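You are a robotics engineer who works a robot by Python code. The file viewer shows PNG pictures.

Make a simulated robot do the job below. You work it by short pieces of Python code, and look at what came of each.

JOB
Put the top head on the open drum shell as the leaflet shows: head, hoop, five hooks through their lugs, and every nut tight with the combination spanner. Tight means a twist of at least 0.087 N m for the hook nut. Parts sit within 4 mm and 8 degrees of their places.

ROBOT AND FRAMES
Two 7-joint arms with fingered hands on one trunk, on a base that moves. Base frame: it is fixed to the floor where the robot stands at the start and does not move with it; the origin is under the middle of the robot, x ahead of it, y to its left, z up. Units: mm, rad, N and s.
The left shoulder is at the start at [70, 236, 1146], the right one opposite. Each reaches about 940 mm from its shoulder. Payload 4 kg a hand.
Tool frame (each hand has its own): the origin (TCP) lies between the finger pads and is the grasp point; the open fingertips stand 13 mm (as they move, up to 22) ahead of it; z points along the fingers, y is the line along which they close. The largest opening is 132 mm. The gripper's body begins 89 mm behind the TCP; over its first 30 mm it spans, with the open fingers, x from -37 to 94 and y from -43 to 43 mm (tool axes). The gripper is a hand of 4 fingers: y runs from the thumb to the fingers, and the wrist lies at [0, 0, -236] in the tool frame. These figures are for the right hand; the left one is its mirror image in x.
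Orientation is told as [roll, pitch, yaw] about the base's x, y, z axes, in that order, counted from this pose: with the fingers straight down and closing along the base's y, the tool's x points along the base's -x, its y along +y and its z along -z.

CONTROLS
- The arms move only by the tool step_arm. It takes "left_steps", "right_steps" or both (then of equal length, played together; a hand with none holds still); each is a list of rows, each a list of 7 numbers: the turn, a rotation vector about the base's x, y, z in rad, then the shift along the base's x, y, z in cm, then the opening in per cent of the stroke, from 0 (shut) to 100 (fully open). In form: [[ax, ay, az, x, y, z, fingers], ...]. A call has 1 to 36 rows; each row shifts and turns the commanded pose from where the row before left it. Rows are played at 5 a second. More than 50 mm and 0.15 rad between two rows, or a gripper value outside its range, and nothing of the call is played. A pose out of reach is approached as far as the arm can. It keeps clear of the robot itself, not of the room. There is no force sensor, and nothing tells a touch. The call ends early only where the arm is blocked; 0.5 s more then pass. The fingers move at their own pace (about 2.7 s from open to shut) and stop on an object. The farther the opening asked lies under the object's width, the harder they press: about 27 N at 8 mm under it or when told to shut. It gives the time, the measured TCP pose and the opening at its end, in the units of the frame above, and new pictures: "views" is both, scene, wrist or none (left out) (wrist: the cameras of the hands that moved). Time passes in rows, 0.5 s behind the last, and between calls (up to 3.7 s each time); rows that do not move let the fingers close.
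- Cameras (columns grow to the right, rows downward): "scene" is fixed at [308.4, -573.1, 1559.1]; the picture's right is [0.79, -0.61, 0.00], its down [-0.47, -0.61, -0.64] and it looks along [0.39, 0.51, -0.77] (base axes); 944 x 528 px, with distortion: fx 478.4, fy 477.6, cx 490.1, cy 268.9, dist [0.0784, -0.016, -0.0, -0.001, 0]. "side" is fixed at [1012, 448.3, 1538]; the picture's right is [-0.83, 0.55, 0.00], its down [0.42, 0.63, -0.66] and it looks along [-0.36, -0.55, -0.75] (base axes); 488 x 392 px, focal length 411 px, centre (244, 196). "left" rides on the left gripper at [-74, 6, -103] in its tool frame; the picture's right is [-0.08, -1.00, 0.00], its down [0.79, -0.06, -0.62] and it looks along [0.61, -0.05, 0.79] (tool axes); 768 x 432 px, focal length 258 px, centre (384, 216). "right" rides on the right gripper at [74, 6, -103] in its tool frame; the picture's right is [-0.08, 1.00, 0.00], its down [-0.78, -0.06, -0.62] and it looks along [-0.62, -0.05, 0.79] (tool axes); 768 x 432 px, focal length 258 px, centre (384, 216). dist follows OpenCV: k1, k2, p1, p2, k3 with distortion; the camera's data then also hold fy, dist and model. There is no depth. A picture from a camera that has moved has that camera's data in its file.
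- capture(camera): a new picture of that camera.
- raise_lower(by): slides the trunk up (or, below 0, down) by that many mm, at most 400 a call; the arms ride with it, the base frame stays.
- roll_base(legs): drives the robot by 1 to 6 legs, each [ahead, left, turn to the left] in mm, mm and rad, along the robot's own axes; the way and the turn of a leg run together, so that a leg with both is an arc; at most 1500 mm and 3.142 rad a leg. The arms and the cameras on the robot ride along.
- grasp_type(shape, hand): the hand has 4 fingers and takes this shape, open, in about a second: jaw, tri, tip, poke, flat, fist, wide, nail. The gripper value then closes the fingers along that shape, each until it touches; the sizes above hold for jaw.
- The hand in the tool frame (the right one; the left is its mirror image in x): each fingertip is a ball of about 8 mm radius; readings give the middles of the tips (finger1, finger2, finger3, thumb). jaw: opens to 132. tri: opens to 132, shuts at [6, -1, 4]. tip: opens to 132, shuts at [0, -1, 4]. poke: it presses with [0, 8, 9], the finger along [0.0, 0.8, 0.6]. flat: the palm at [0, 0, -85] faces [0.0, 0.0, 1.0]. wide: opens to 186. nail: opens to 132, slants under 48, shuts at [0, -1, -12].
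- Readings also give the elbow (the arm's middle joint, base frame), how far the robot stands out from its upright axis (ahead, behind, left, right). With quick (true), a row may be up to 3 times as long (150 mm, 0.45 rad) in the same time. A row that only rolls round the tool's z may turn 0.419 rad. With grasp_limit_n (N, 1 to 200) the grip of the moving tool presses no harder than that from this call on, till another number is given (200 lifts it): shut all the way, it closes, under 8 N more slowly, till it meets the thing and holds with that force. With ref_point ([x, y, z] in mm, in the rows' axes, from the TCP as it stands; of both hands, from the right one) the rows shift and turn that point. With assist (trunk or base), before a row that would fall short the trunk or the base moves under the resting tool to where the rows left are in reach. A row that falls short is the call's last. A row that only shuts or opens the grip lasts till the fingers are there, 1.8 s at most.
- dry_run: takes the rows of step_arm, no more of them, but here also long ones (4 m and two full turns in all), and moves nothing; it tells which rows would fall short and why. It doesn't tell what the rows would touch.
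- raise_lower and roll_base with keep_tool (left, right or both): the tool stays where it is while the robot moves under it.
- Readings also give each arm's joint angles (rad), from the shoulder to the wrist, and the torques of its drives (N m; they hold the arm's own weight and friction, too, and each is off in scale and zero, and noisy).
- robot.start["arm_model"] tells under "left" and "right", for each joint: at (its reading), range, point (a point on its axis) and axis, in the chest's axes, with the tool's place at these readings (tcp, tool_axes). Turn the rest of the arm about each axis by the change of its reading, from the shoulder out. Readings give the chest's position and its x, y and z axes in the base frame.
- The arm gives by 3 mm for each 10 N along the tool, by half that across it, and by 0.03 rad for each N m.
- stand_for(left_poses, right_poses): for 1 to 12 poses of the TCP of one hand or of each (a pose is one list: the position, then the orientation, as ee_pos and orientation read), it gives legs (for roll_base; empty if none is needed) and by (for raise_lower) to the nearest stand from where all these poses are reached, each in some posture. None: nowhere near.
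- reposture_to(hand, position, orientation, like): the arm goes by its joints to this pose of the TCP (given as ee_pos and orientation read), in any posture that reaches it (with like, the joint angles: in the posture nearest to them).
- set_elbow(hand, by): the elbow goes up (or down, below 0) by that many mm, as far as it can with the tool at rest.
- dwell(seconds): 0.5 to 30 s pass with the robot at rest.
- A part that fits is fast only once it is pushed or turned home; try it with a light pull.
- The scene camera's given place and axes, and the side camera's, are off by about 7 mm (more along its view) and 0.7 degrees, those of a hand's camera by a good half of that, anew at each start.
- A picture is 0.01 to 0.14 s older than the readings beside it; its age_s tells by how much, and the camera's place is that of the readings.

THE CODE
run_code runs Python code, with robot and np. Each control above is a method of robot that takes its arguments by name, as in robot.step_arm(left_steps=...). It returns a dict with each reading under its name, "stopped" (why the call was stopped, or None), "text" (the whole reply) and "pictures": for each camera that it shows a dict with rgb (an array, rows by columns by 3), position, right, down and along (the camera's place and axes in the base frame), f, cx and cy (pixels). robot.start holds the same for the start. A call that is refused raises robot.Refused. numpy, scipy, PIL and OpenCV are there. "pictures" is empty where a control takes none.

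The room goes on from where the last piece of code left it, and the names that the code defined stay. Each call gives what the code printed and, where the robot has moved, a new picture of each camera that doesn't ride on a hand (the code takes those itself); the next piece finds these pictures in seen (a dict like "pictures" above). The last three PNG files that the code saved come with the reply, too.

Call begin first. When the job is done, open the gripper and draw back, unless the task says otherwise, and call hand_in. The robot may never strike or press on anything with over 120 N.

Request:
begin()

```text
The code runs in /workdir/runs/start0.
time_s: 0.0
left_ee_pos: [538.4, 152.7, 1099.7]
left_orientation: [0.0, 0.004, -0.001]
left_grip_width: 131.8
left_shape: jaw
left_fingertips: [[-23.2, 73.9, 4.9], [-0.1, 73.5, 5.4], [22.9, 74.5, 5.0], [-0.3, -76.4, 4.1]]
left_joint angles: [2.438, 0.36, -2.108, 1.536, -1.461, 0.798, -2.147]
left_joint torques: [17.42, 0.57, 5.09, -6.8, -0.11, -0.07, 0.0]
left_elbow: [295.7, 332.6, 1392.0]
right_ee_pos: [426.3, -230.8, 1056.0]
right_orientation: [0.001, 0.002, 0.001]
right_grip_width: 131.9
right_shape: jaw
right_fingertips: [[22.9, 73.9, 5.1], [0.1, 74.1, 4.8], [-22.4, 73.8, 4.0], [-0.2, -74.8, 4.4]]
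right_joint angles: [2.536, 0.766, -2.046, 2.098, -1.461, 0.688, 1.203]
right_joint torques: [12.19, -4.65, 7.41, -5.4, -0.29, 0.12, -0.2]
right_elbow: [232.6, -455.5, 1358.8]
trunk travel left (down, up): [-625.0, 315.0]
robot x, y, heading: [-3.2, 2.5, 0.0]
stands out: [639.0, 288.0, 413.0, 535.0]
chest position: [3.9, 0.0, 1145.2]
chest axes: [[1.0, 0.0, -0.0032], [0.0, 1.0, 0.0005], [0.0032, -0.0005, 1.0]]
at 0 s; pictures: scene, side
```

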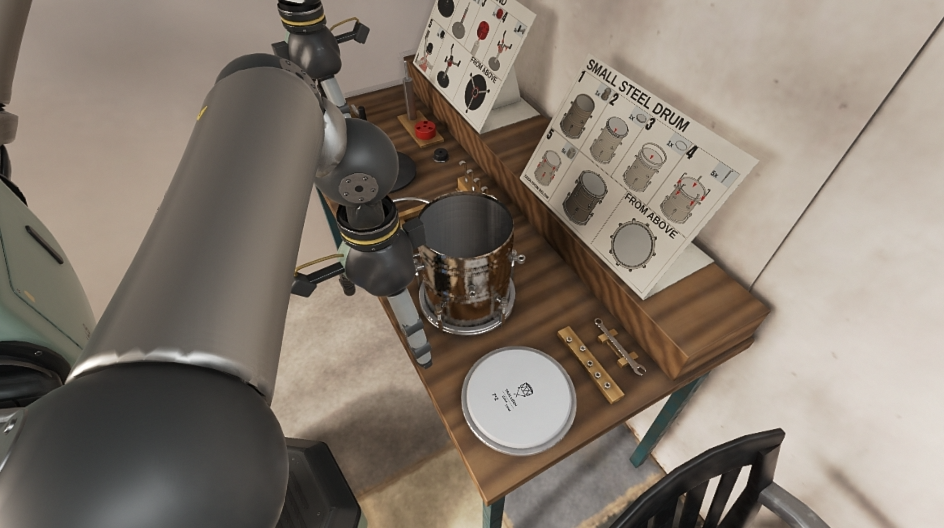

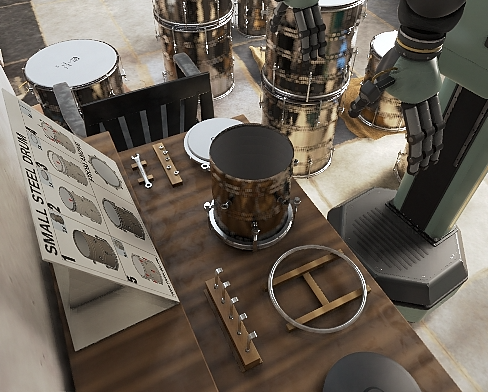

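```python
from PIL import Image
import json
print(robot.start.keys())
print(robot.start['arm_model'])
for c in ['left','right','scene','side']:
    r=robot.capture(camera=c)
    p=r['pictures'][c]
    print(c,{k:v for k,v in p.items() if k!='rgb'})
    Image.fromarray(p['rgb']).save(f'{c}0.png')
im=Image.open('scene0.png').crop((490,40,790,310)).resize((1200,1080),Image.LANCZOS); im.save('z.png')
Image.open('left0.png').save('l.png');Image.open('right0.png').save('r.png')
```

```text
dict_keys(['stopped', 'text', 'time_s', 'left_ee_pos', 'left_orientation', 'left_grip_width', 'left_shape', 'left_fingertips', 'left_joint angles', 'left_joint torques', 'left_elbow', 'right_ee_pos', 'right_orientation', 'right_grip_width', 'right_shape', 'right_fingertips', 'right_joint angles', 'right_joint torques', 'right_elbow', 'trunk travel left (down, up)', 'robot x, y, heading', 'stands out', 'chest position', 'chest axes', 'pictures', 'arm_model'])
{'left': {'at': [2.4384, 0.35936, -2.10853, 1.53572, -1.46084, 0.79796, -2.14623], 'range': [[-1.15192, 2.96706], [-0.40143, 2.56563], [-2.56563, 2.56563], [0.03491, 2.51327], [-1.46608, 1.46608], [-2.00713, 2.00713], [-3.00197, 3.00197]], 'point': [[66.3, 162.8, 0.4], [66.3, 236.1, 0.4], [129.1, 272.7, 75.0], [294.1, 333.1, 245.9], [482.5, 123.4, 248.0], [530.0, 153.9, 193.4], [530.2, 153.9, 138.4]], 'axis': [[0.0, -1.0, 0.0005], [-0.7649, 0.0003, 0.6442], [-0.603, -0.3521, -0.7158], [0.5409, 0.4792, -0.6913], [-0.582, -0.3801, -0.7189], [-0.5442, 0.839, -0.003], [-0.0052, 0.0002, 1.0]], 'slides': [False, False, False, False, False, False, False], 'tcp': [531.2, 153.9, -42.9], 'tool_axes': [[-1.0, 0.0, -0.0052], [0.0, 1.0, -0.0002], [0.0052, -0.0002, -1.0]]}, 'right': {'at': [2.53631, 0.7669, -2.0457, 2.09754, -1.46119, 0.68749, 1.20323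], 'range': [[-1.15192, 2.96706], [-0.40143, 2.56563], [-2.56563, 2.56563], [0.03491, 2.51327], [-1.46608, 1.46608], [-2.00713, 2.00713], [-3.00197, 3.00197]], 'point': [[66.3, -161.7, 0.6], [66.3, -235.0, 0.6], [108.8, -307.2, 62.5], [230.7, -455.8, 214.7], [371.7, -211.7, 211.5], [418.5, -229.6, 151.1], [418.8, -229.7, 96.1]], 'axis': [[0.0, -1.0, 0.0005], [0.8242, -0.0003, -0.5663], [0.4078, -0.6936, 0.5939], [-0.5534, 0.3296, 0.7649], [0.7176, -0.2775, 0.6388], [0.3597, 0.9331, 0.0012], [0.0055, -0.0008, -1.0]], 'slides': [False, False, False, False, False, False, False], 'tcp': [419.8, -229.8, -85.2], 'tool_axes': [[-1.0, 0.0004, -0.0055], [0.0004, 1.0, -0.0008], [0.0055, -0.0008, -1.0]]}}
left {'position': array([ 613.1,  158.8, 1202.2]), 'right': array([ 7.68e-02, -9.97e-01, -1.00e-04]), 'down': array([-0.7845, -0.0605,  0.6172]), 'along': array([-0.6154, -0.0474, -0.7868]), 'f': 257.6, 'cx': 384.0, 'cy': 216.0, 'age_s': 0.038}
right {'position': array([ 353.5, -224.2, 1161.1]), 'right': array([0.0768, 0.9971, 0.0011]), 'down': array([ 0.7856, -0.0611,  0.6157]), 'along': array([ 0.6139, -0.0465, -0.788 ]), 'f': 257.6, 'cx': 384.0, 'cy': 216.0, 'age_s': 0.024}
scene {'position': array([ 308.4, -573.1, 1559.1]), 'right': array([ 0.7935, -0.6086,  0.    ]), 'down': array([-0.4657, -0.6072, -0.6438]), 'along': array([ 0.3918,  0.5108, -0.7652]), 'f': 478.4, 'cx': 490.1, 'cy': 268.9, 'fy': 477.6, 'dist': array([ 0.0784, -0.016 , -0.    , -0.001 ,  0.    ]), 'model': 'radial', 'age_s': 0.042}
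side {'position': array([1012. ,  448.3, 1538. ]), 'right': array([-0.8339,  0.5519,  0.    ]), 'down': array([ 0.4154,  0.6277, -0.6584]), 'along': array([-0.3634, -0.5491, -0.7526]), 'f': 410.8, 'cx': 244.0, 'cy': 196.0, 'age_s': 0.031}
at 0 s; pictures: z.png, l.png, r.png
```

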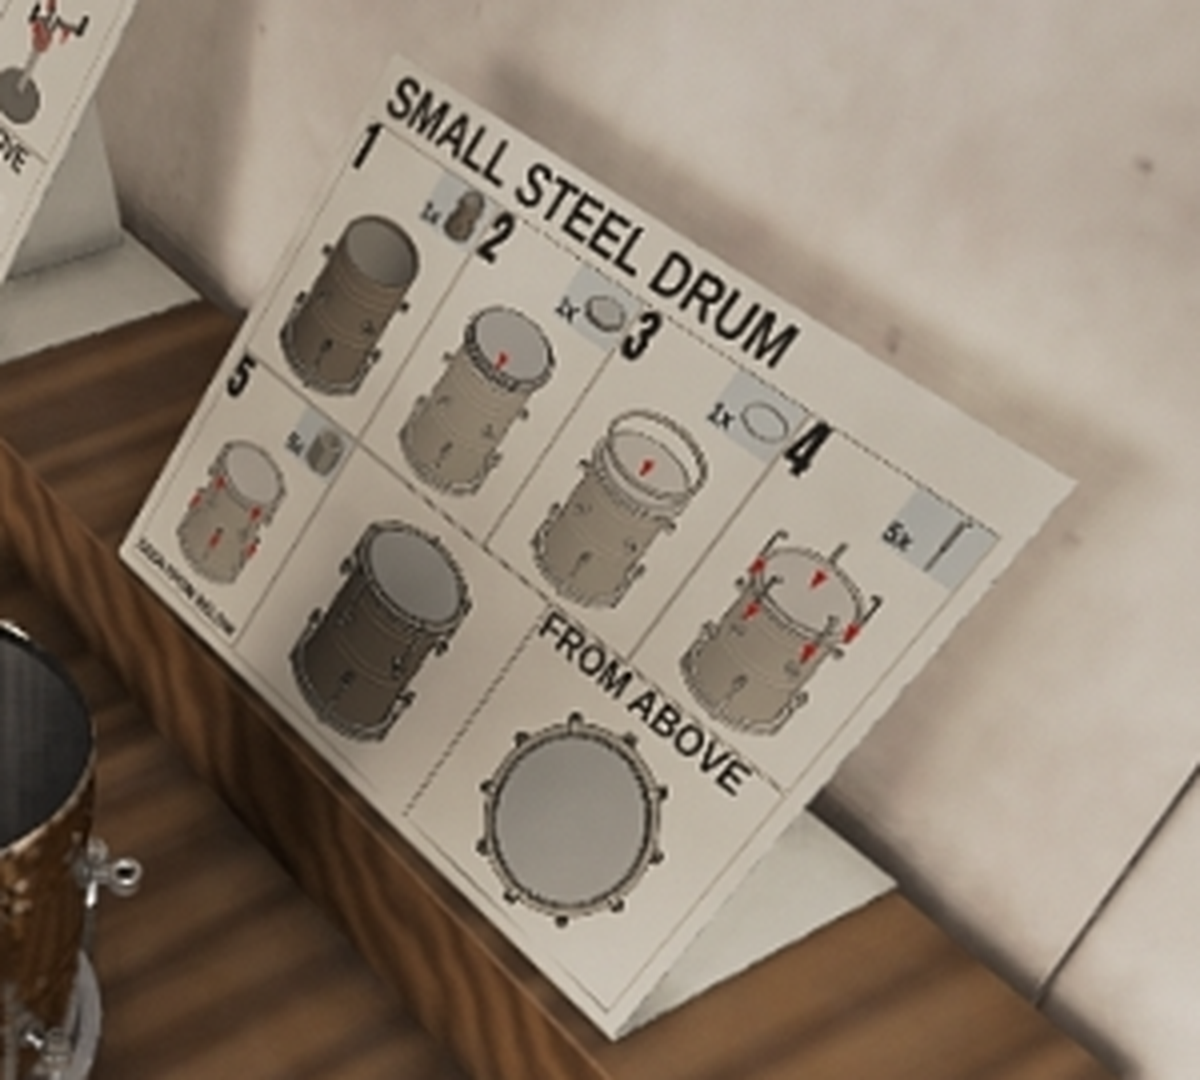

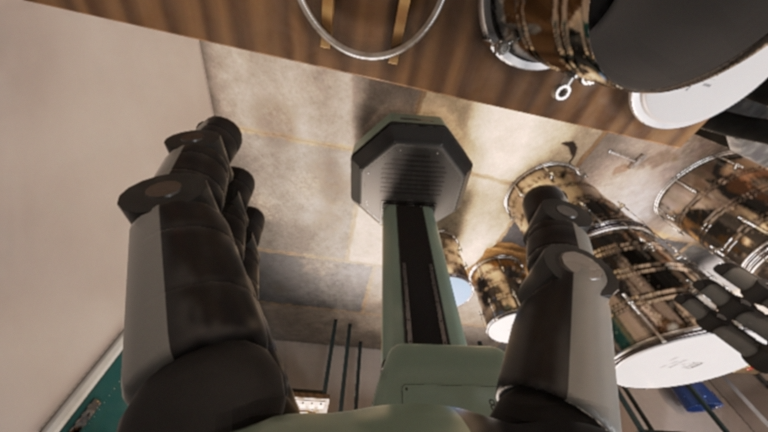

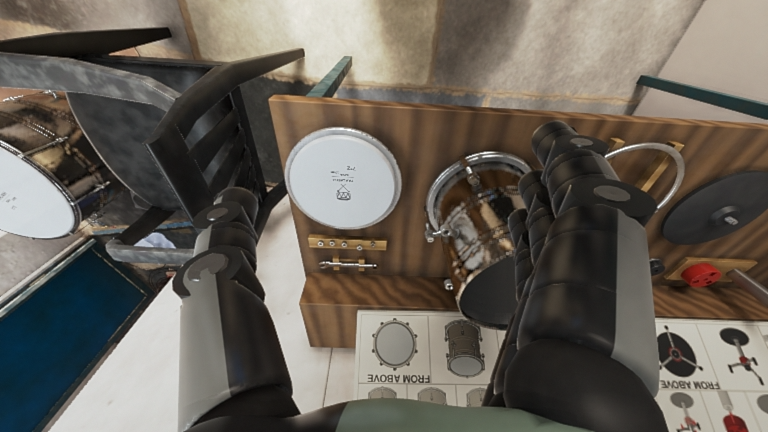

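```python
import cv2, time
from scipy.spatial.transform import Rotation as Rot
from scipy.optimize import least_squares
from PIL import ImageDraw
np.set_printoptions(precision=3,suppress=True,linewidth=160)
R0=np.diag([-1.,1,-1])
def o2R(o): return Rot.from_euler('xyz',o).as_matrix()@R0
def R2o(R): return Rot.from_matrix(R@R0).as_euler('xyz')
def ray(p,u,v):
    if 'dist' in p:
        K=np.array([[p['f'],0,p['cx']],[0,p.get('fy',p['f']),p['cy']],[0,0,1]])
        x,y=cv2.undistortPoints(np.array([[[u,v]]],float),K,np.array(p['dist'],float))[0,0]
    else: x,y=(u-p['cx'])/p['f'],(v-p['cy'])/p['f']
    d=x*np.array(p['right'])+y*np.array(p['down'])+np.array(p['along'])
    return np.array(p['position'],float),d/np.linalg.norm(d)
def proj(p,X):
    X=np.atleast_2d(X)-p['position']
    z=X@p['along'];x=X@p['right']/z;y=X@p['down']/z
    if 'dist' in p:
        k1,k2,p1,p2,k3=p['dist'];r2=x*x+y*y;f=1+k1*r2+k2*r2*r2+k3*r2**3
        x,y=x*f+2*p1*x*y+p2*(r2+2*x*x),y*f+p1*(r2+2*y*y)+2*p2*x*y
    return np.stack([p['cx']+p['f']*x,p['cy']+p.get('fy',p['f'])*y],-1)
def onz(p,u,v,z):
    o,d=ray(p,u,v);return o+d*(z-o[2])/d[2]
def tri(obs):
    A=np.zeros((3,3));b=np.zeros(3)
    for p,u,v in obs:
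        o,d=ray(p,u,v);M=np.eye(3)-np.outer(d,d);A+=M;b+=M@o
    X=np.linalg.solve(A,b)
    return X,[np.round(proj(p,X)[0]-[u,v],1) for p,u,v in obs]
def cap(c): return robot.capture(camera=c)['pictures'][c]
def zoom(p,box,s=4,name='z.png',pts=None,grid=True,gamma=1.0,rot=False,lines=None):
    a=p['rgb']
    if gamma!=1: a=(255*(a/255.)**gamma).astype(np.uint8)
    x0,y0,x1,y1=[int(b) for b in box]
    im=Image.fromarray(a).crop((x0,y0,x1,y1)).resize((int((x1-x0)*s),int((y1-y0)*s)),Image.BICUBIC)
    d=ImageDraw.Draw(im)
    if grid:
        st=10 if s>=5 else (20 if s>=2.5 else 50)
        for x in range((x0//st+1)*st,x1,st):
            d.line([((x-x0+.5)*s,0),((x-x0+.5)*s,8)],fill=(255,255,0));d.text(((x-x0+.5)*s+2,8),str(x),fill=(255,255,0))
        for y in range((y0//st+1)*st,y1,st):
            d.line([(0,(y-y0+.5)*s),(8,(y-y0+.5)*s)],fill=(255,255,0));d.text((10,(y-y0+.5)*s-4),str(y),fill=(255,255,0))
    if pts is not None:
        for u,v in proj(p,np.array(pts)):
            U,V=(u-x0+.5)*s,(v-y0+.5)*s
            d.ellipse([U-1.5,V-1.5,U+1.5,V+1.5],fill=(0,255,0))
    if name: im.save(name)
    return im
P0={c:cap(c) for c in ['left','right','scene','side']}
zoom(P0['scene'],(380,130,680,470),3.5,'a.png')
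zoom(P0['side'],(110,100,390,390),4,'b.png')
zoom(P0['right'],(260,80,560,340),4,'c.png')
```

```text
at 0 s; pictures: a.png, b.png, c.png
```

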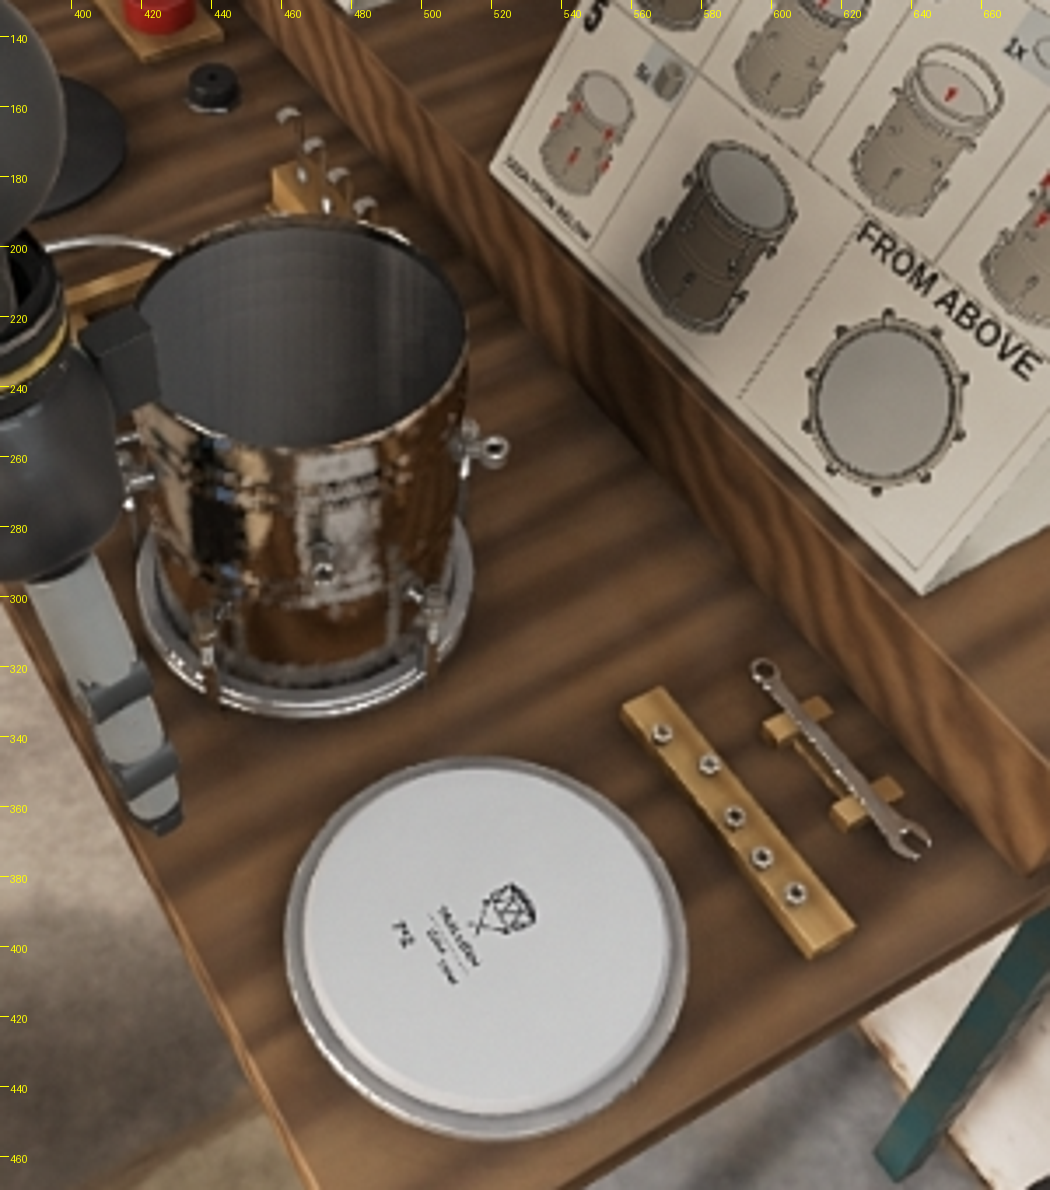

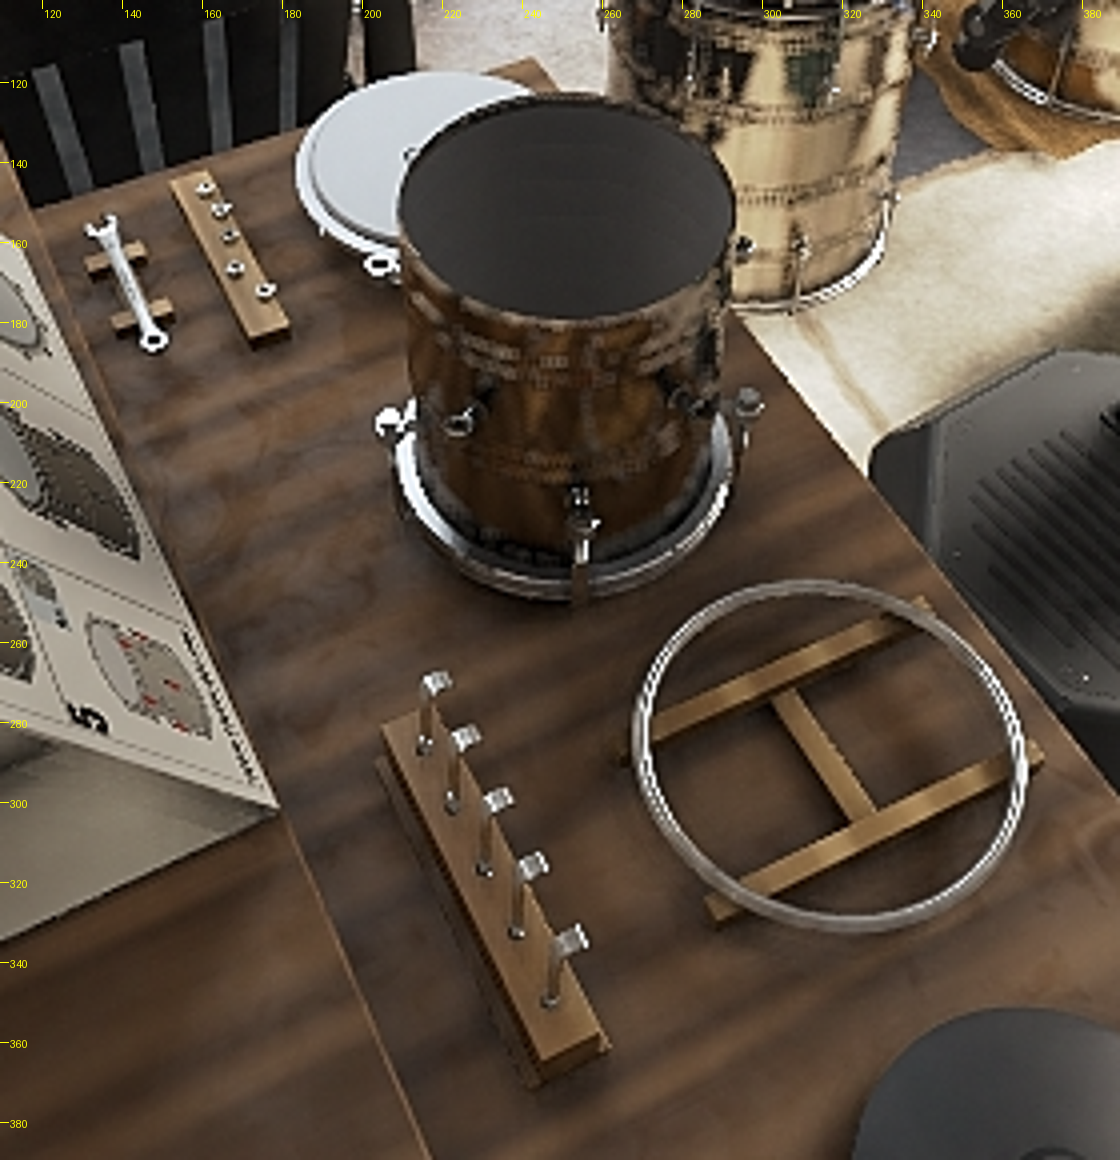

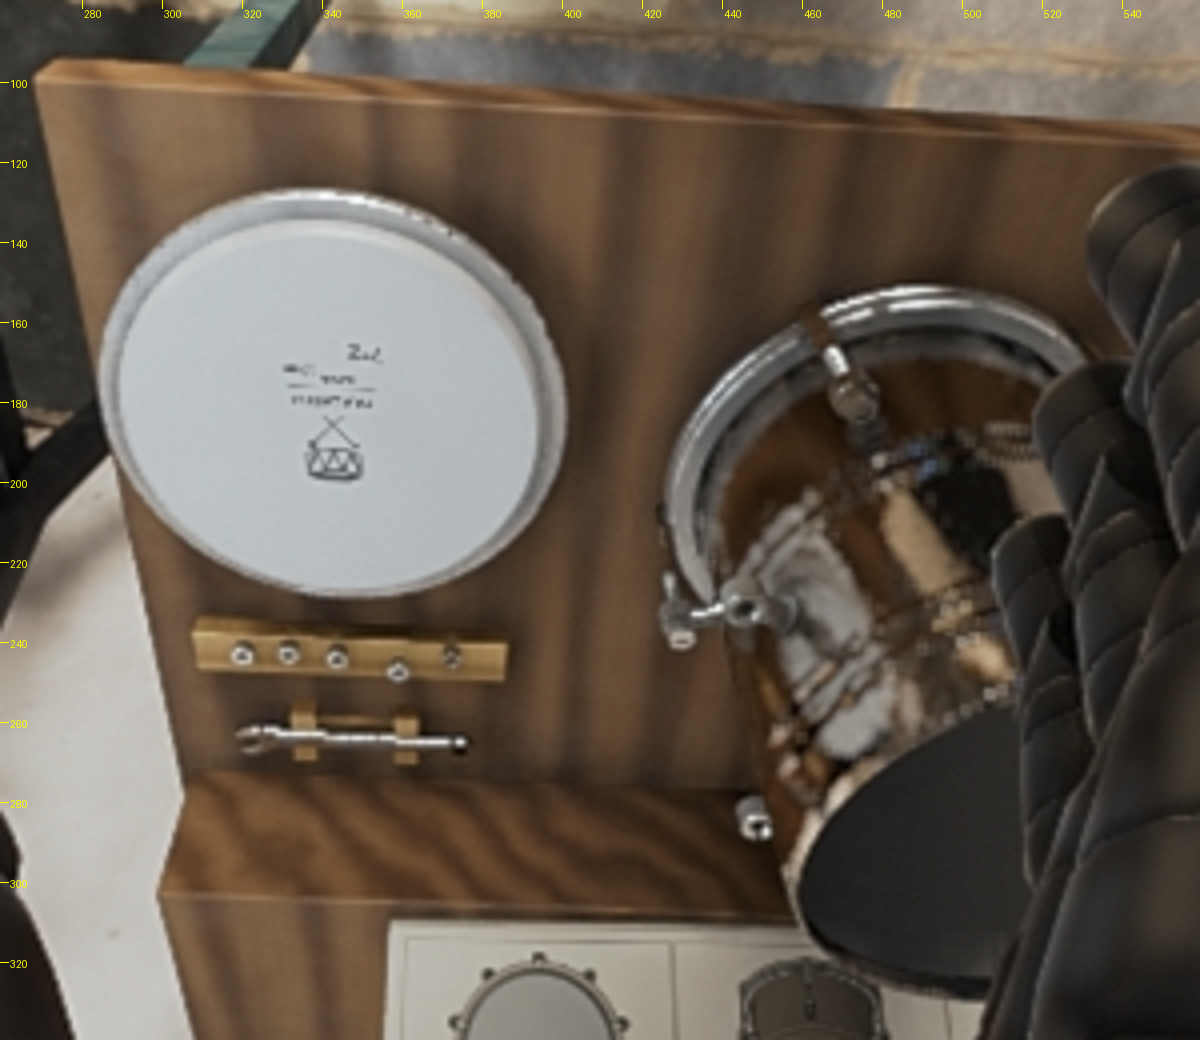

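```python
def Z(p,x0,y0,s):
    return lambda U,V:(p,x0+U/s-.5,y0+V/s-.5)
A=Z(P0['scene'],380,130,3.5);B=Z(P0['side'],110,100,4);C=Z(P0['right'],260,80,4)
for a,b,c in [((661,733),(265,290),(452,657)),((710,764),(234,268),(398,671)),((734,816),(228,236),(337,657)),((761,856),(221,209),(289,654)),((796,893),(205,189),(243,654)),((764,670),(153,340),(460,744)),((912,840),(101,228),(254,738))]:
    print(tri([A(*a),B(*b),C(*c)]))
print('corner',tri([(P0['scene'],488,505),B(532,58),C(36,80)]))
print('lug',tri([A(494,448),B(378,264),C(757,826)]))
print('lug',tri([A(323,572),C(745,607)]))
for a,b in [((289,115),(572,938)),((314,146),(532,866)),((337,176),(500,799)),((365,205),(467,737))]:
    print('hook',tri([A(*a),B(*b)]))
def fitcirc(obs,c0,r0,fixz=None):
    def f(q):
        z=q[2] if fixz is None else fixz
        return [np.hypot(*(onz(p,u,v,z)[:2]-q[:2]))-q[3] for p,u,v in obs]
    s=least_squares(f,[*c0,r0]);return s.x,np.round(s.fun,1)
print('rim',fitcirc([A(300,218),A(135,310),A(468,330),A(300,449),A(420,408),A(180,421),B(398,210),B(735,210),B(570,93),B(570,320),B(450,292),B(690,285),C(797,880),C(900,765),C(960,997)],[600,-30,950],85))
print('head',fitcirc([A(285,930),A(688,960),A(480,756),A(495,1138),B(296,180),B(440,71),C(100,390),C(567,410),C(320,187),C(350,597)],[520,-280,760],95))
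for z in [740,760,780]: print('hoop',fitcirc([B(640,735),B(1020,765),B(810,587),B(840,924),B(720,890),B(940,636)],[550,200,z],95,z))
```

```text
(array([ 735.692, -278.334,  764.516]), [array([ 4.5, -0.9]), array([3.4, 0.6]), array([-0.2,  0.1])])
(array([ 743.584, -308.369,  764.32 ]), [array([ 4.6, -1. ]), array([3.3, 0.6]), array([-0.2, -0.1])])
(array([ 732.155, -339.159,  763.173]), [array([ 5.2, -0.8]), array([3.5, 0.6]), array([0.1, 0. ])])
(array([ 725.436, -363.998,  765.305]), [array([ 4.9, -1.1]), array([3.3, 0.6]), array([-0.2, -0.1])])
(array([ 725.156, -389.155,  764.122]), [array([ 5.1, -1.1]), array([3.4, 0.8]), array([-0.3,  0.1])])
(array([ 814.294, -281.824,  758.37 ]), [array([ 4.5, -0.5]), array([3.9, 1. ]), array([-0.1,  0.7])])
(array([ 800.276, -401.927,  755.602]), [array([ 4.5, -1.2]), array([3.1, 0.9]), array([-0.3, -0. ])])
corner (array([ 439.581, -410.199,  742.918]), [array([ 5.2, -2.2]), array([2.6, 0.6]), array([-2.6, -1.1])])
lug (array([ 719.127, -143.183,  892.181]), [array([ 4. , -0.9]), array([3.2, 0.2]), array([-0.1, -0.5])])
lug (array([ 586.068, -159.445,  903.79 ]), [array([0. , 0.1]), array([0., 0.])])
hook (array([834.123, 215.494, 836.177]), [array([ 2., -0.]), array([ 2.8, -0. ])])
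hook (array([829.467, 178.172, 835.472]), [array([ 2.5, -0.1]), array([3.2, 0. ])])
hook (array([823.451, 142.871, 835.847]), [array([ 2.7, -0.2]), array([3.4, 0. ])])
hook (array([819.737, 107.365, 836.865]), [array([ 2.6, -0.2]), array([3.2, 0.1])])
rim (array([648.589, -65.163, 964.248,  84.8  ]), array([-4.8,  4.5, -4.6,  0.8, -4. ,  5.7,  6.8, -3.3,  2.5, -0.1,  6. , -2.8, -0.4, -5.2, -1.1]))
head (array([ 578.048, -311.665,  776.729,  101.501]), array([ 4. , -7.3, -3.2,  0.2,  9.7,  2. , -2.4, -1.4, -1.6,  0. ]))
hoop (array([639.046, 167.974, 628.146, 101.935]), array([-0.9,  1.2,  1. , -1.8,  2. , -1.5]))
hoop (array([648.394, 174.999, 821.411,  99.38 ]), array([-0.9,  1.2,  1. , -1.8,  2. , -1.4]))
hoop (array([657.741, 182.025, 780.   ,  96.826]), array([-0.9,  1.2,  0.9, -1.7,  1.9, -1.4]))
at 0 s; pictures: none, as the robot has not moved
```

```python
S=dict(robot.start)
def upd(r):
    for k,v in r.items():
        if k not in('pictures',): S[k]=v
    return r
def pose(h): return np.array(S[h+'_ee_pos'],float),o2R(S[h+'_orientation'])
sc,sd,rt=P0['scene'],P0['side'],P0['right']
print('leaflet BL',tri([A(490,178),B(275,805)]))
print('leaflet BR',tri([A(922,593),C(390,923)]))
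print('shelf corner',tri([(sc,690,361),C(162,895)]))
print('shelf foot',tri([A(1028,872),C(188,780)]))
print('leaflet TR',tri([(sc,759,160),(sd,2,88)]))
r=robot.dry_run(right_steps=[[0,0,0,15,-8,-10,100]])
print(r['text'])
help(robot)
```

```text
leaflet BL (array([910.459,  85.547, 829.214]), [array([ 3.2, -0.6]), array([4.1, 0.3])])
leaflet BR (array([ 856.346, -322.92 ,  842.84 ]), [array([ 0. , -0.8]), array([-0.5, -0.6])])
shelf corner (array([ 833.046, -449.894,  829.557]), [array([ 0.4, -3.9]), array([-1.8, -2.4])])
shelf foot (array([ 823.29 , -446.327,  762.362]), [array([ 0.2, -1.3]), array([-0.6, -0.9])])
leaflet TR (array([1021.396, -338.97 , 1091.679]), [array([ 5.4, -3.3]), array([4.4, 2.5])])
every row is in reach
right fingertips at the last pose, as now bent (base frame): [[553.0, -236.0, 953.0], [576.0, -236.0, 953.0], [599.0, -236.0, 953.0], [575.0, -385.0, 954.0]]
Help on Robot in module __main__ object:

class Robot(builtins.object)
 |  Methods defined here:
 |
 |  __getattr__(self, name)
 |
 |  __init__(self)
 |      Initialize self.  See help(type(self)) for accurate signature.
 |
 |  ----------------------------------------------------------------------
 |  Data descriptors defined here:
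 |
 |  __dict__
 |      dictionary for instance variables
 |
 |  __weakref__
 |      list of weak references to the object
 |
 |  ----------------------------------------------------------------------
 |  Data and other attributes defined here:
 |
 |  Refused = <class '__main__.Refused'>
at 0 s; pictures: scene, side
```

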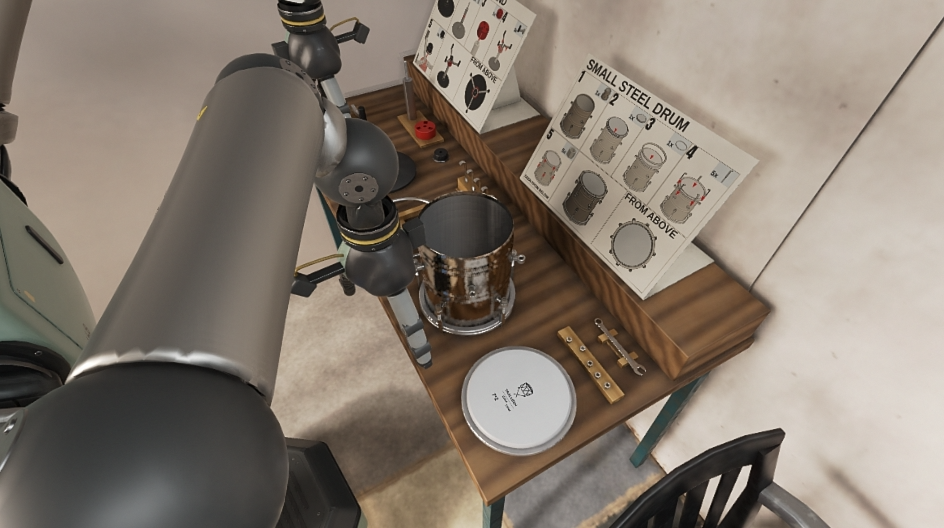

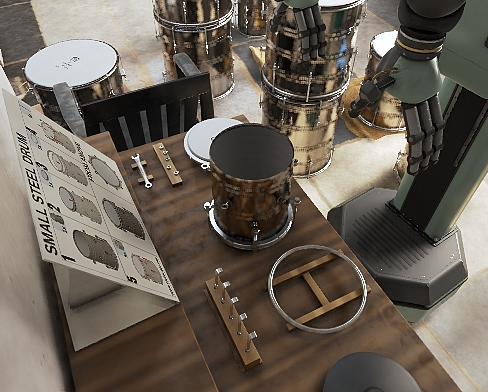

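```python
AM=robot.start['arm_model']
def fk(h,q,chest=None,axes=None,pts=False):
    m=AM[h];R=np.eye(3);t=np.zeros(3);P=[];AX=[]
    for i in range(7):
        a=np.array(m['axis'][i]);a=a/np.linalg.norm(a);p=np.array(m['point'][i])
        P.append(R@p+t);AX.append(R@a)
        Ri=Rot.from_rotvec(a*(q[i]-m['at'][i])).as_matrix()
        t=R@(p-Ri@p)+t;R=R@Ri
    c=np.array(S['chest position'] if chest is None else chest);Ax=np.array(S['chest axes'] if axes is None else axes).T
    tcp=Ax@(R@np.array(m['tcp'])+t)+c;Rt=Ax@R@np.array(m['tool_axes']).T
    if pts: return tcp,Rt,np.array(P)@Ax.T+c,np.array(AX)@Ax.T
    return tcp,Rt
def ik(h,p,R,q0,chest=None,axes=None,margin=0.03,it=80):
    rg=np.array(AM[h]['range']);lo,hi=rg[:,0]+margin,rg[:,1]-margin
    q=np.clip(np.array(q0,float),lo,hi)
    for k in range(it):
        t,Rt,P,AX=fk(h,q,chest,axes,True)
        e=np.r_[(p-t)/300,Rot.from_matrix(R@Rt.T).as_rotvec()]
        if np.linalg.norm(e)<1e-3: break
        J=np.vstack([np.cross(AX,t-P).T/300,AX.T])
        w=np.ones(7)
        for _ in range(3):
            Jw=J*w;dq=w*(Jw.T@np.linalg.solve(Jw@Jw.T+1e-3*np.eye(6),e))
            bad=((q<=lo+1e-6)&(dq<0))|((q>=hi-1e-6)&(dq>0))
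            if not bad.any():break
            w[bad]=0
        n=np.abs(dq).max()
        if n>0.3:dq*=0.3/n
        q=np.clip(q+dq,lo,hi)
    return q,np.linalg.norm(e)
for h in['left','right']: print(fk(h,S[h+'_joint angles'])[0],pose(h)[0])
CMD={h:list(pose(h)) for h in['left','right']}
G={'left':100.,'right':100.}
def sync(h=None):
    for k in([h] if h else ['left','right']): CMD[k]=list(pose(k))
def mkrows(h,way,step=30,astep=0.12,n=None):
    # way: list of (p,R,g)
    p0,Ra=CMD[h];g0=G[h];rows=[]
    for w in way:
        p=p0 if w[0] is None else np.array(w[0],float);R=Ra if w[1] is None else w[1];g=g0 if len(w)<3 or w[2] is None else w[2]
        rv=Rot.from_matrix(R@Ra.T).as_rotvec();d=p-p0
        k=n or max(1,int(np.ceil(max(np.linalg.norm(d)/step,np.linalg.norm(rv)/astep)-1e-9)))
        for i in range(k): rows.append([*(rv/k),*(d/k/10),float(g)])
        p0,Ra,g0=p,R,g
    return rows,(p0,Ra,g0)
def status(h):
    p,R=pose(h)
    return f"{h} p={np.round(p,1)} o={np.round(S[h+'_orientation'],3)} w={S[h+'_grip_width']} err={np.round(p-CMD[h][0],1)} aerr={np.round(Rot.from_matrix(R@CMD[h][1].T).as_rotvec(),3)} q={np.round(S[h+'_joint angles'],2)}"
class Stop(Exception):pass
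def play(rowsd,ends,quiet=False,**kw):
    n=len(next(iter(rowsd.values())))
    for i in range(0,n,36):
        r=upd(robot.step_arm(**{h+'_steps':[[float(x) for x in row] for row in rows[i:i+36]] for h,rows in rowsd.items()},**kw))
        if r['stopped']:
            print('STOPPED',r['stopped']);print(r['text'][:600])
            for h in rowsd: sync(h);G[h]=rowsd[h][min(i+35,n-1)][6];print(status(h))
            raise Stop()
    for h,e in ends.items():
        CMD[h]=[e[0],e[1]];G[h]=e[2]
        if not quiet:print(status(h))
    return r
def path(h,way,step=30,astep=0.12,quiet=False,**kw):
    rows,e=mkrows(h,way,step,astep);return play({h:rows},{h:e},quiet,**kw)
def mv(h,p=None,R=None,g=None,**kw): return path(h,[(p,R,g)],**kw)
def rel(h,d,**kw): return mv(h,CMD[h][0]+np.array(d,float),**kw)
def dry(h,way):
    rows,e=mkrows(h,way,1e9,1.5);return robot.dry_run(**{h+'_steps':[[float(x) for x in r] for r in rows]})['text']
def shape(h,s):
    r=upd(robot.grasp_type(shape=s,hand=h));G[h]=100.;return r
PICS={}
def snap(c,name=None,save=None):
    p=cap(c)
    if c in('left','right'): p['tp'],p['tR']=pose(c);p['hand']=c
    if name:PICS[name]=p
    if save:Image.fromarray(p['rgb']).save(save)
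    return p
mv('right',[600,-320,950],o2R([0,0,-0.14]))
p=snap('right','r1','a.png')
```

```text
[ 534.853  153.927 1100.586] [ 538.4  152.7 1099.7]
[ 423.16  -229.635 1058.268] [ 426.3 -230.8 1056. ]
right p=[ 599.8 -320.2  951.7] o=[-0.003 -0.001 -0.144] w=131.9 err=[-0.2 -0.2  1.7] aerr=[-0.003 -0.001 -0.004] q=[ 2.25  0.59 -2.39  1.47 -1.23  0.58  0.89]
at 3 s; pictures: scene, side, a.png
```

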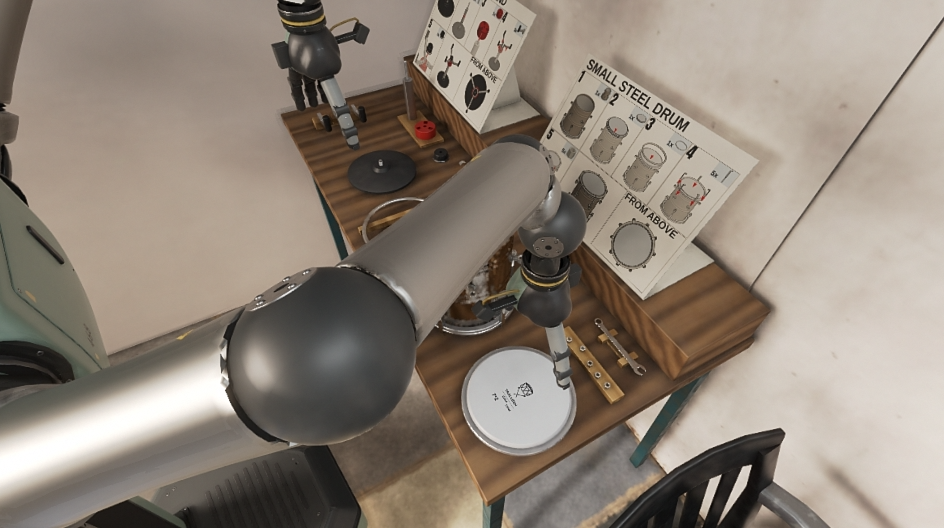

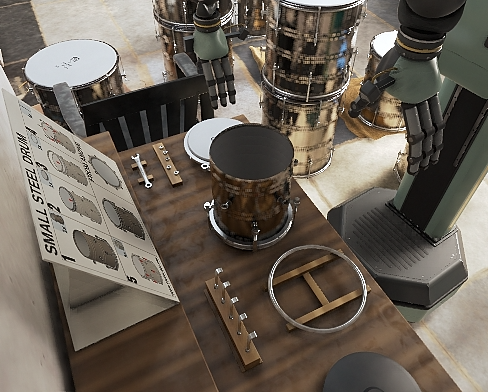

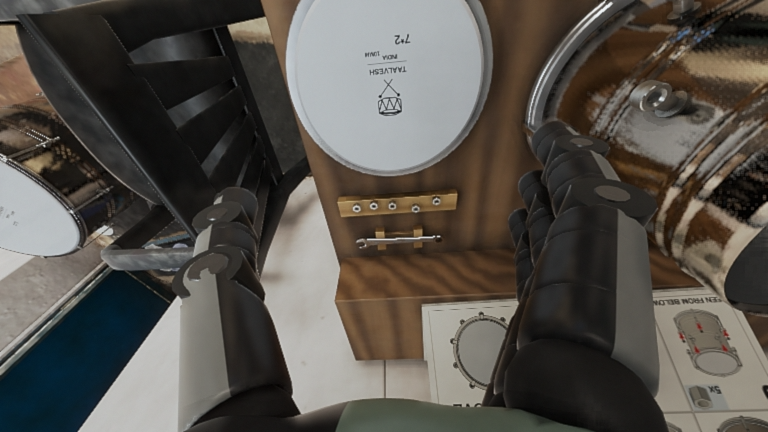

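```python
Y0=-0.14
mv('right',[720,-340,815],o2R([0,0,Y0]))
p=snap('right','r2','a.png')
mv('right',[770,-345,800],o2R([0,0.3,Y0]))
p=snap('right','r3','b.png')
zoom(p,(240,60,540,260),4,'c.png')
```

```text
right p=[ 720.1 -339.8  815.4] o=[-0.003  0.001 -0.144] w=131.9 err=[0.1 0.2 0.4] aerr=[-0.003  0.001 -0.004] q=[ 1.68  0.2  -2.53  0.47 -1.14  0.86  0.56]
right p=[ 719.8 -339.8  815.8] o=[ 0.001  0.008 -0.143] w=131.9 err=[-50.2   5.2  15.8] aerr=[-0.04  -0.289 -0.003] q=[ 1.68  0.19 -2.56  0.45 -1.14  0.9   0.56]
at 6 s; pictures: scene, side, a.png, b.png, c.png
```

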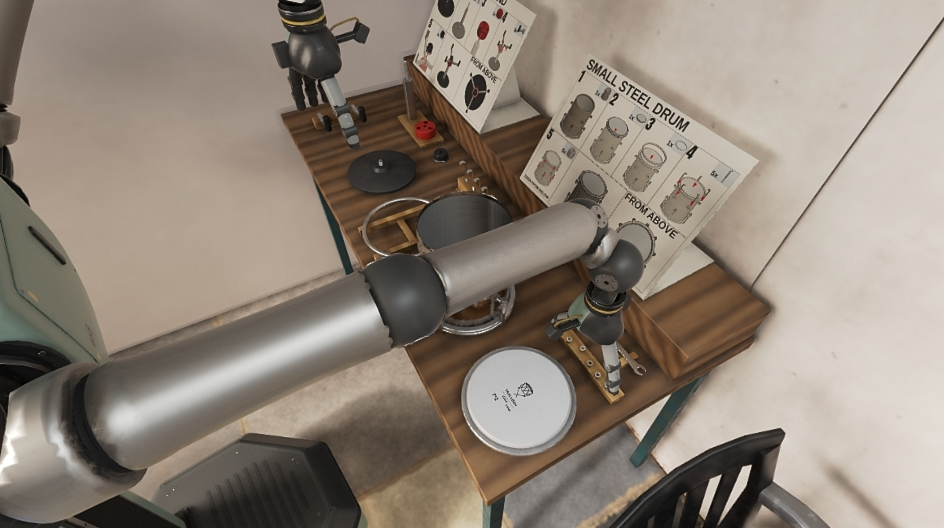

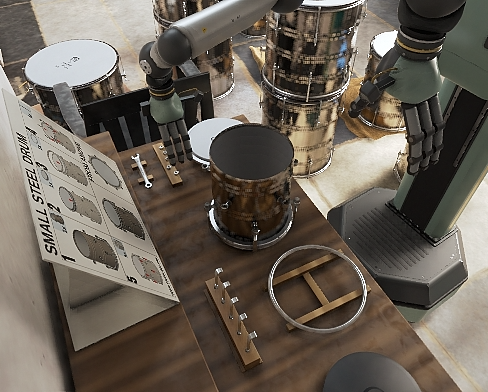

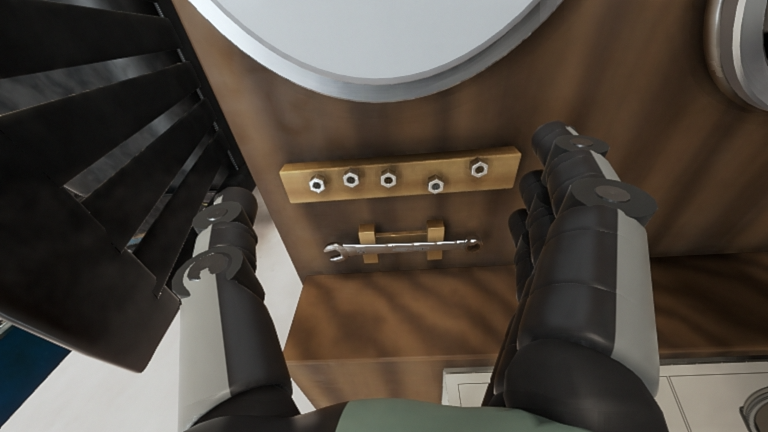

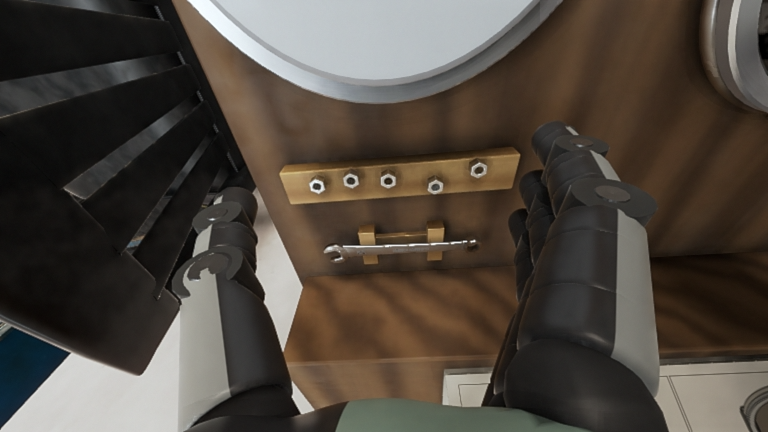

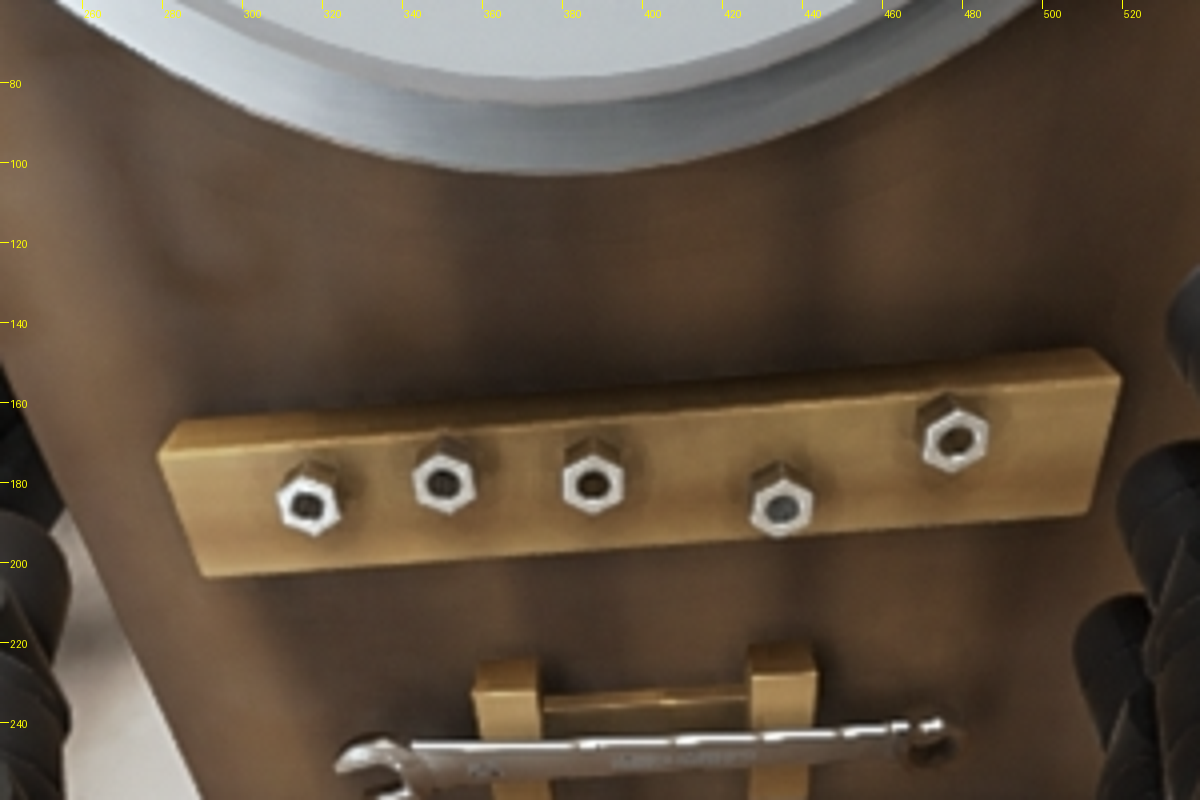

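```python
print(S['text'][:500])
sync('right')
def play(rowsd,ends,quiet=False,tol=12,**kw):
    n=len(next(iter(rowsd.values())))
    for i in range(0,n,36):
        r=upd(robot.step_arm(**{h+'_steps':[[float(x) for x in row] for row in rows[i:i+36]] for h,rows in rowsd.items()},**kw))
        extra=[l for l in r['text'].split('\n') if l and not any(l.startswith(k) for k in('time_s','left_','right_','trunk travel','robot x','stands out','chest '))]
        if extra: print('MSG',extra)
        if r['stopped'] or any(('short' in l or 'reach' in l or 'block' in l) for l in extra):
            print('STOPPED',r['stopped'])
            for h in rowsd: print(status(h));sync(h);G[h]=rowsd[h][min(i+35,n-1)][6]
            raise Stop()
    for h,e in ends.items():
        CMD[h]=[e[0],e[1]];G[h]=e[2]
        if not quiet:print(status(h))
    return r
print(dry('right',[([600,-330,900],o2R([0,0,Y0])),([440,-300,830],o2R([0,-0.6,Y0]))]))
```

```text
time_s: 5.8
left_ee_pos: [538.7, 153.0, 1099.8]
left_orientation: [0.002, 0.004, -0.001]
left_grip_width: 131.8
left_shape: jaw
left_fingertips: [[-23.2, 73.9, 4.9], [-0.1, 73.5, 5.4], [22.9, 74.5, 5.0], [-0.3, -76.4, 4.1]]
left_joint angles: [2.443, 0.358, -2.108, 1.534, -1.466, 0.803, -2.15]
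left_joint torques: [16.8, 1.02, 4.74, -7.2, -0.07, 0.03, -0.11]
left_elbow: [296.5, 328.5, 1392.3]
right_ee_pos: [719.8, -339.8, 815.8]
right_orientation: [0.001, 0.008, -0.143]
right_grip_width: 131.9
ri
right hand would fall short: row 2 (row 2: joint 4 at its end (1 is at the shoulder); short by 7.0 mm and 0.017 rad; the last pose is in reach with the trunk moved by 50.0 mm; with assist the robot looks for a place from which the rows are in reach)
right fingertips at the last pose, as now bent (base frame): [[434.0, -223.0, 814.0], [453.0, -226.0, 827.0], [472.0, -228.0, 840.0], [432.0, -373.0, 828.0]]
at 6 s; pictures: scene, side
```

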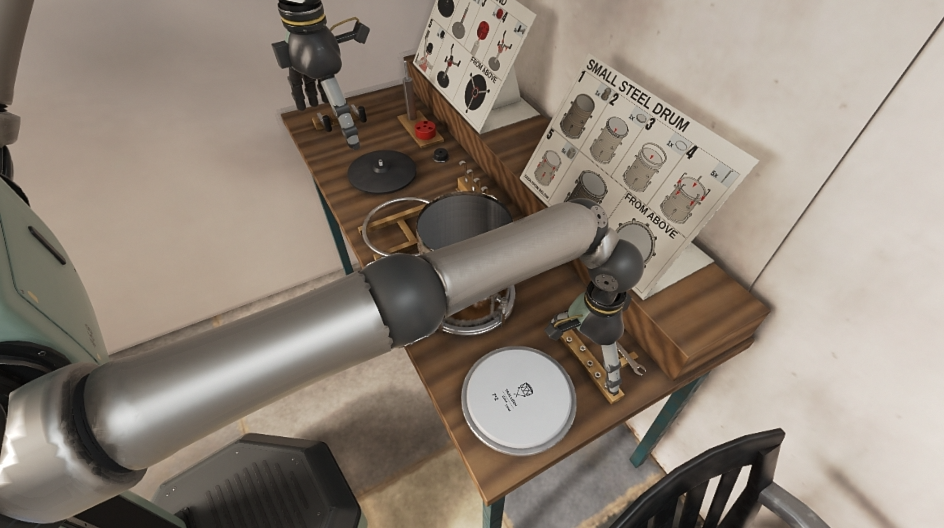

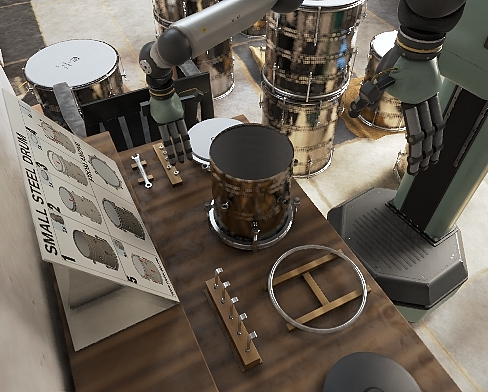

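```python
print(S['text'][-400:])
views=[([620,-330,900],[0,0,Y0]),([590,-330,860],[0,0,-0.9]),([600,-310,880],[0,0.25,-1.5]),([600,-330,880],[0,0,0.6]),([600,-340,900],[0,0.1,1.2]),([560,-330,850],[0,-0.35,Y0]),([600,-330,880],[0.3,0.1,Y0]),([560,-330,900],[-0.3,0.3,Y0])]
print(dry('right',[(p,o2R(o)) for p,o in views[:5]]))
for i,(p,o) in enumerate(views):
    mv('right',p,o2R(o));robot.dwell(seconds=0.5);snap('right',f'c{i}')
def sheet(names,name,s=0.5,cols=3):
    ims=[Image.fromarray((PICS[n] if isinstance(n,str) else n)['rgb']) for n in names];w,h=int(768*s),int(432*s)
    o=Image.new('RGB',(w*cols,h*((len(ims)+cols-1)//cols)))
    for i,im in enumerate(ims):o.paste(im.resize((w,h),Image.LANCZOS),(w*(i%cols),h*(i//cols)))
    o.save(name)
sheet([f'c{i}' for i in range(8)],'a.png',0.6)
```

```text
rm can: row 1 (row 1: joint 3 at its end (1 is at the shoulder); short by 16.0 mm and 0.087 rad)
right joints allow a turn about the tool's z of: [2.443, -3.491]
trunk travel left (down, up): [-625.0, 315.0]
robot x, y, heading: [-3.2, 2.5, 0.0]
stands out: [774.0, 288.0, 413.0, 427.0]
chest position: [5.9, -0.2, 1143.5]
chest axes: [[1.0, 0.0, -0.0045], [0.0, 1.0, 0.0002], [0.0045, -0.0002, 1.0]]
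every row is in reach
right fingertips at the last pose, as now bent (base frame): [[523.0, -334.0, 898.0], [531.0, -312.0, 896.0], [539.0, -291.0, 894.0], [670.0, -366.0, 897.0]]
MSG ["right joints allow a turn about the tool's z of: [2.269, -3.84]"]
right p=[ 618.6 -328.6  900.8] o=[ 0.    -0.005 -0.134] w=131.9 err=[-1.4  1.4  0.8] aerr=[-0.001 -0.005  0.006] q=[ 2.    0.65 -2.14  1.34 -1.35  0.39  0.77]
MSG ["right joints allow a turn about the tool's z of: [1.396, -4.712]"]
right p=[ 588.5 -328.   861.4] o=[-0.001 -0.004 -0.903] w=131.9 err=[-1.5  2.   1.4] aerr=[-0.004 -0.002 -0.003] q=[ 1.95  0.74 -2.1   1.49 -1.32  0.29  1.62]
MSG ["right joints allow a turn about the tool's z of: [0.873, -5.236]"]
right p=[ 599.5 -309.8  880.5] o=[-0.002  0.25  -1.503] w=131.9 err=[-0.5  0.2  0.5] aerr=[-0.     0.002 -0.003] q=[ 1.9   0.8  -2.    1.38 -1.3   0.47  2.09]
MSG ["right joints allow a turn about the tool's z of: [2.967, -3.142]"]
right p=[ 600.  -329.3  882.3] o=[-0.001 -0.002  0.601] w=131.9 err=[0.  0.7 2.3] aerr=[ 0.    -0.002  0.001] q=[ 2.09  0.66 -2.31  1.47 -1.2   0.44  0.14]
MSG ["right joints allow a turn about the tool's z of: [3.491, -2.618]"]
right p=[ 599.9 -339.8  899.7] o=[0.004 0.093 1.202] w=131.9 err=[-0.1  0.2 -0.3] aerr=[0.008 0.001 0.002] q=[ 2.13  0.57 -2.38  1.43 -1.25  0.49 -0.47]
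MSG ["right joints allow a turn about the tool's z of: [1.92, -4.014]"]
right p=[ 561.3 -328.3  851.3] o=[ 0.003 -0.356 -0.143] w=131.9 err=[1.3 1.7 1.3] aerr=[ 0.002 -0.006 -0.002] q=[ 1.99  1.01 -2.12  1.99 -1.14 -0.18  1.07]
MSG ["right joints allow a turn about the tool's z of: [2.443, -3.84]"]
right p=[ 599.3 -329.2  880.1] o=[ 0.305  0.097 -0.143] w=131.9 err=[-0.7  0.8  0.1] aerr=[ 0.005 -0.004 -0.003] q=[ 1.92  0.8  -2.09  1.29 -1.27  0.6   0.67]
MSG ["right joints allow a turn about the tool's z of: [2.269, -3.665]"]
right p=[ 562.1 -328.3  899.8] o=[-0.295  0.292 -0.134] w=131.9 err=[ 2.1  1.7 -0.2] aerr=[ 0.004 -0.009  0.005] q=[ 2.06  0.28 -2.54  1.23 -1.46  0.74  0.68]
at 28 s; pictures: scene, side, a.png
```

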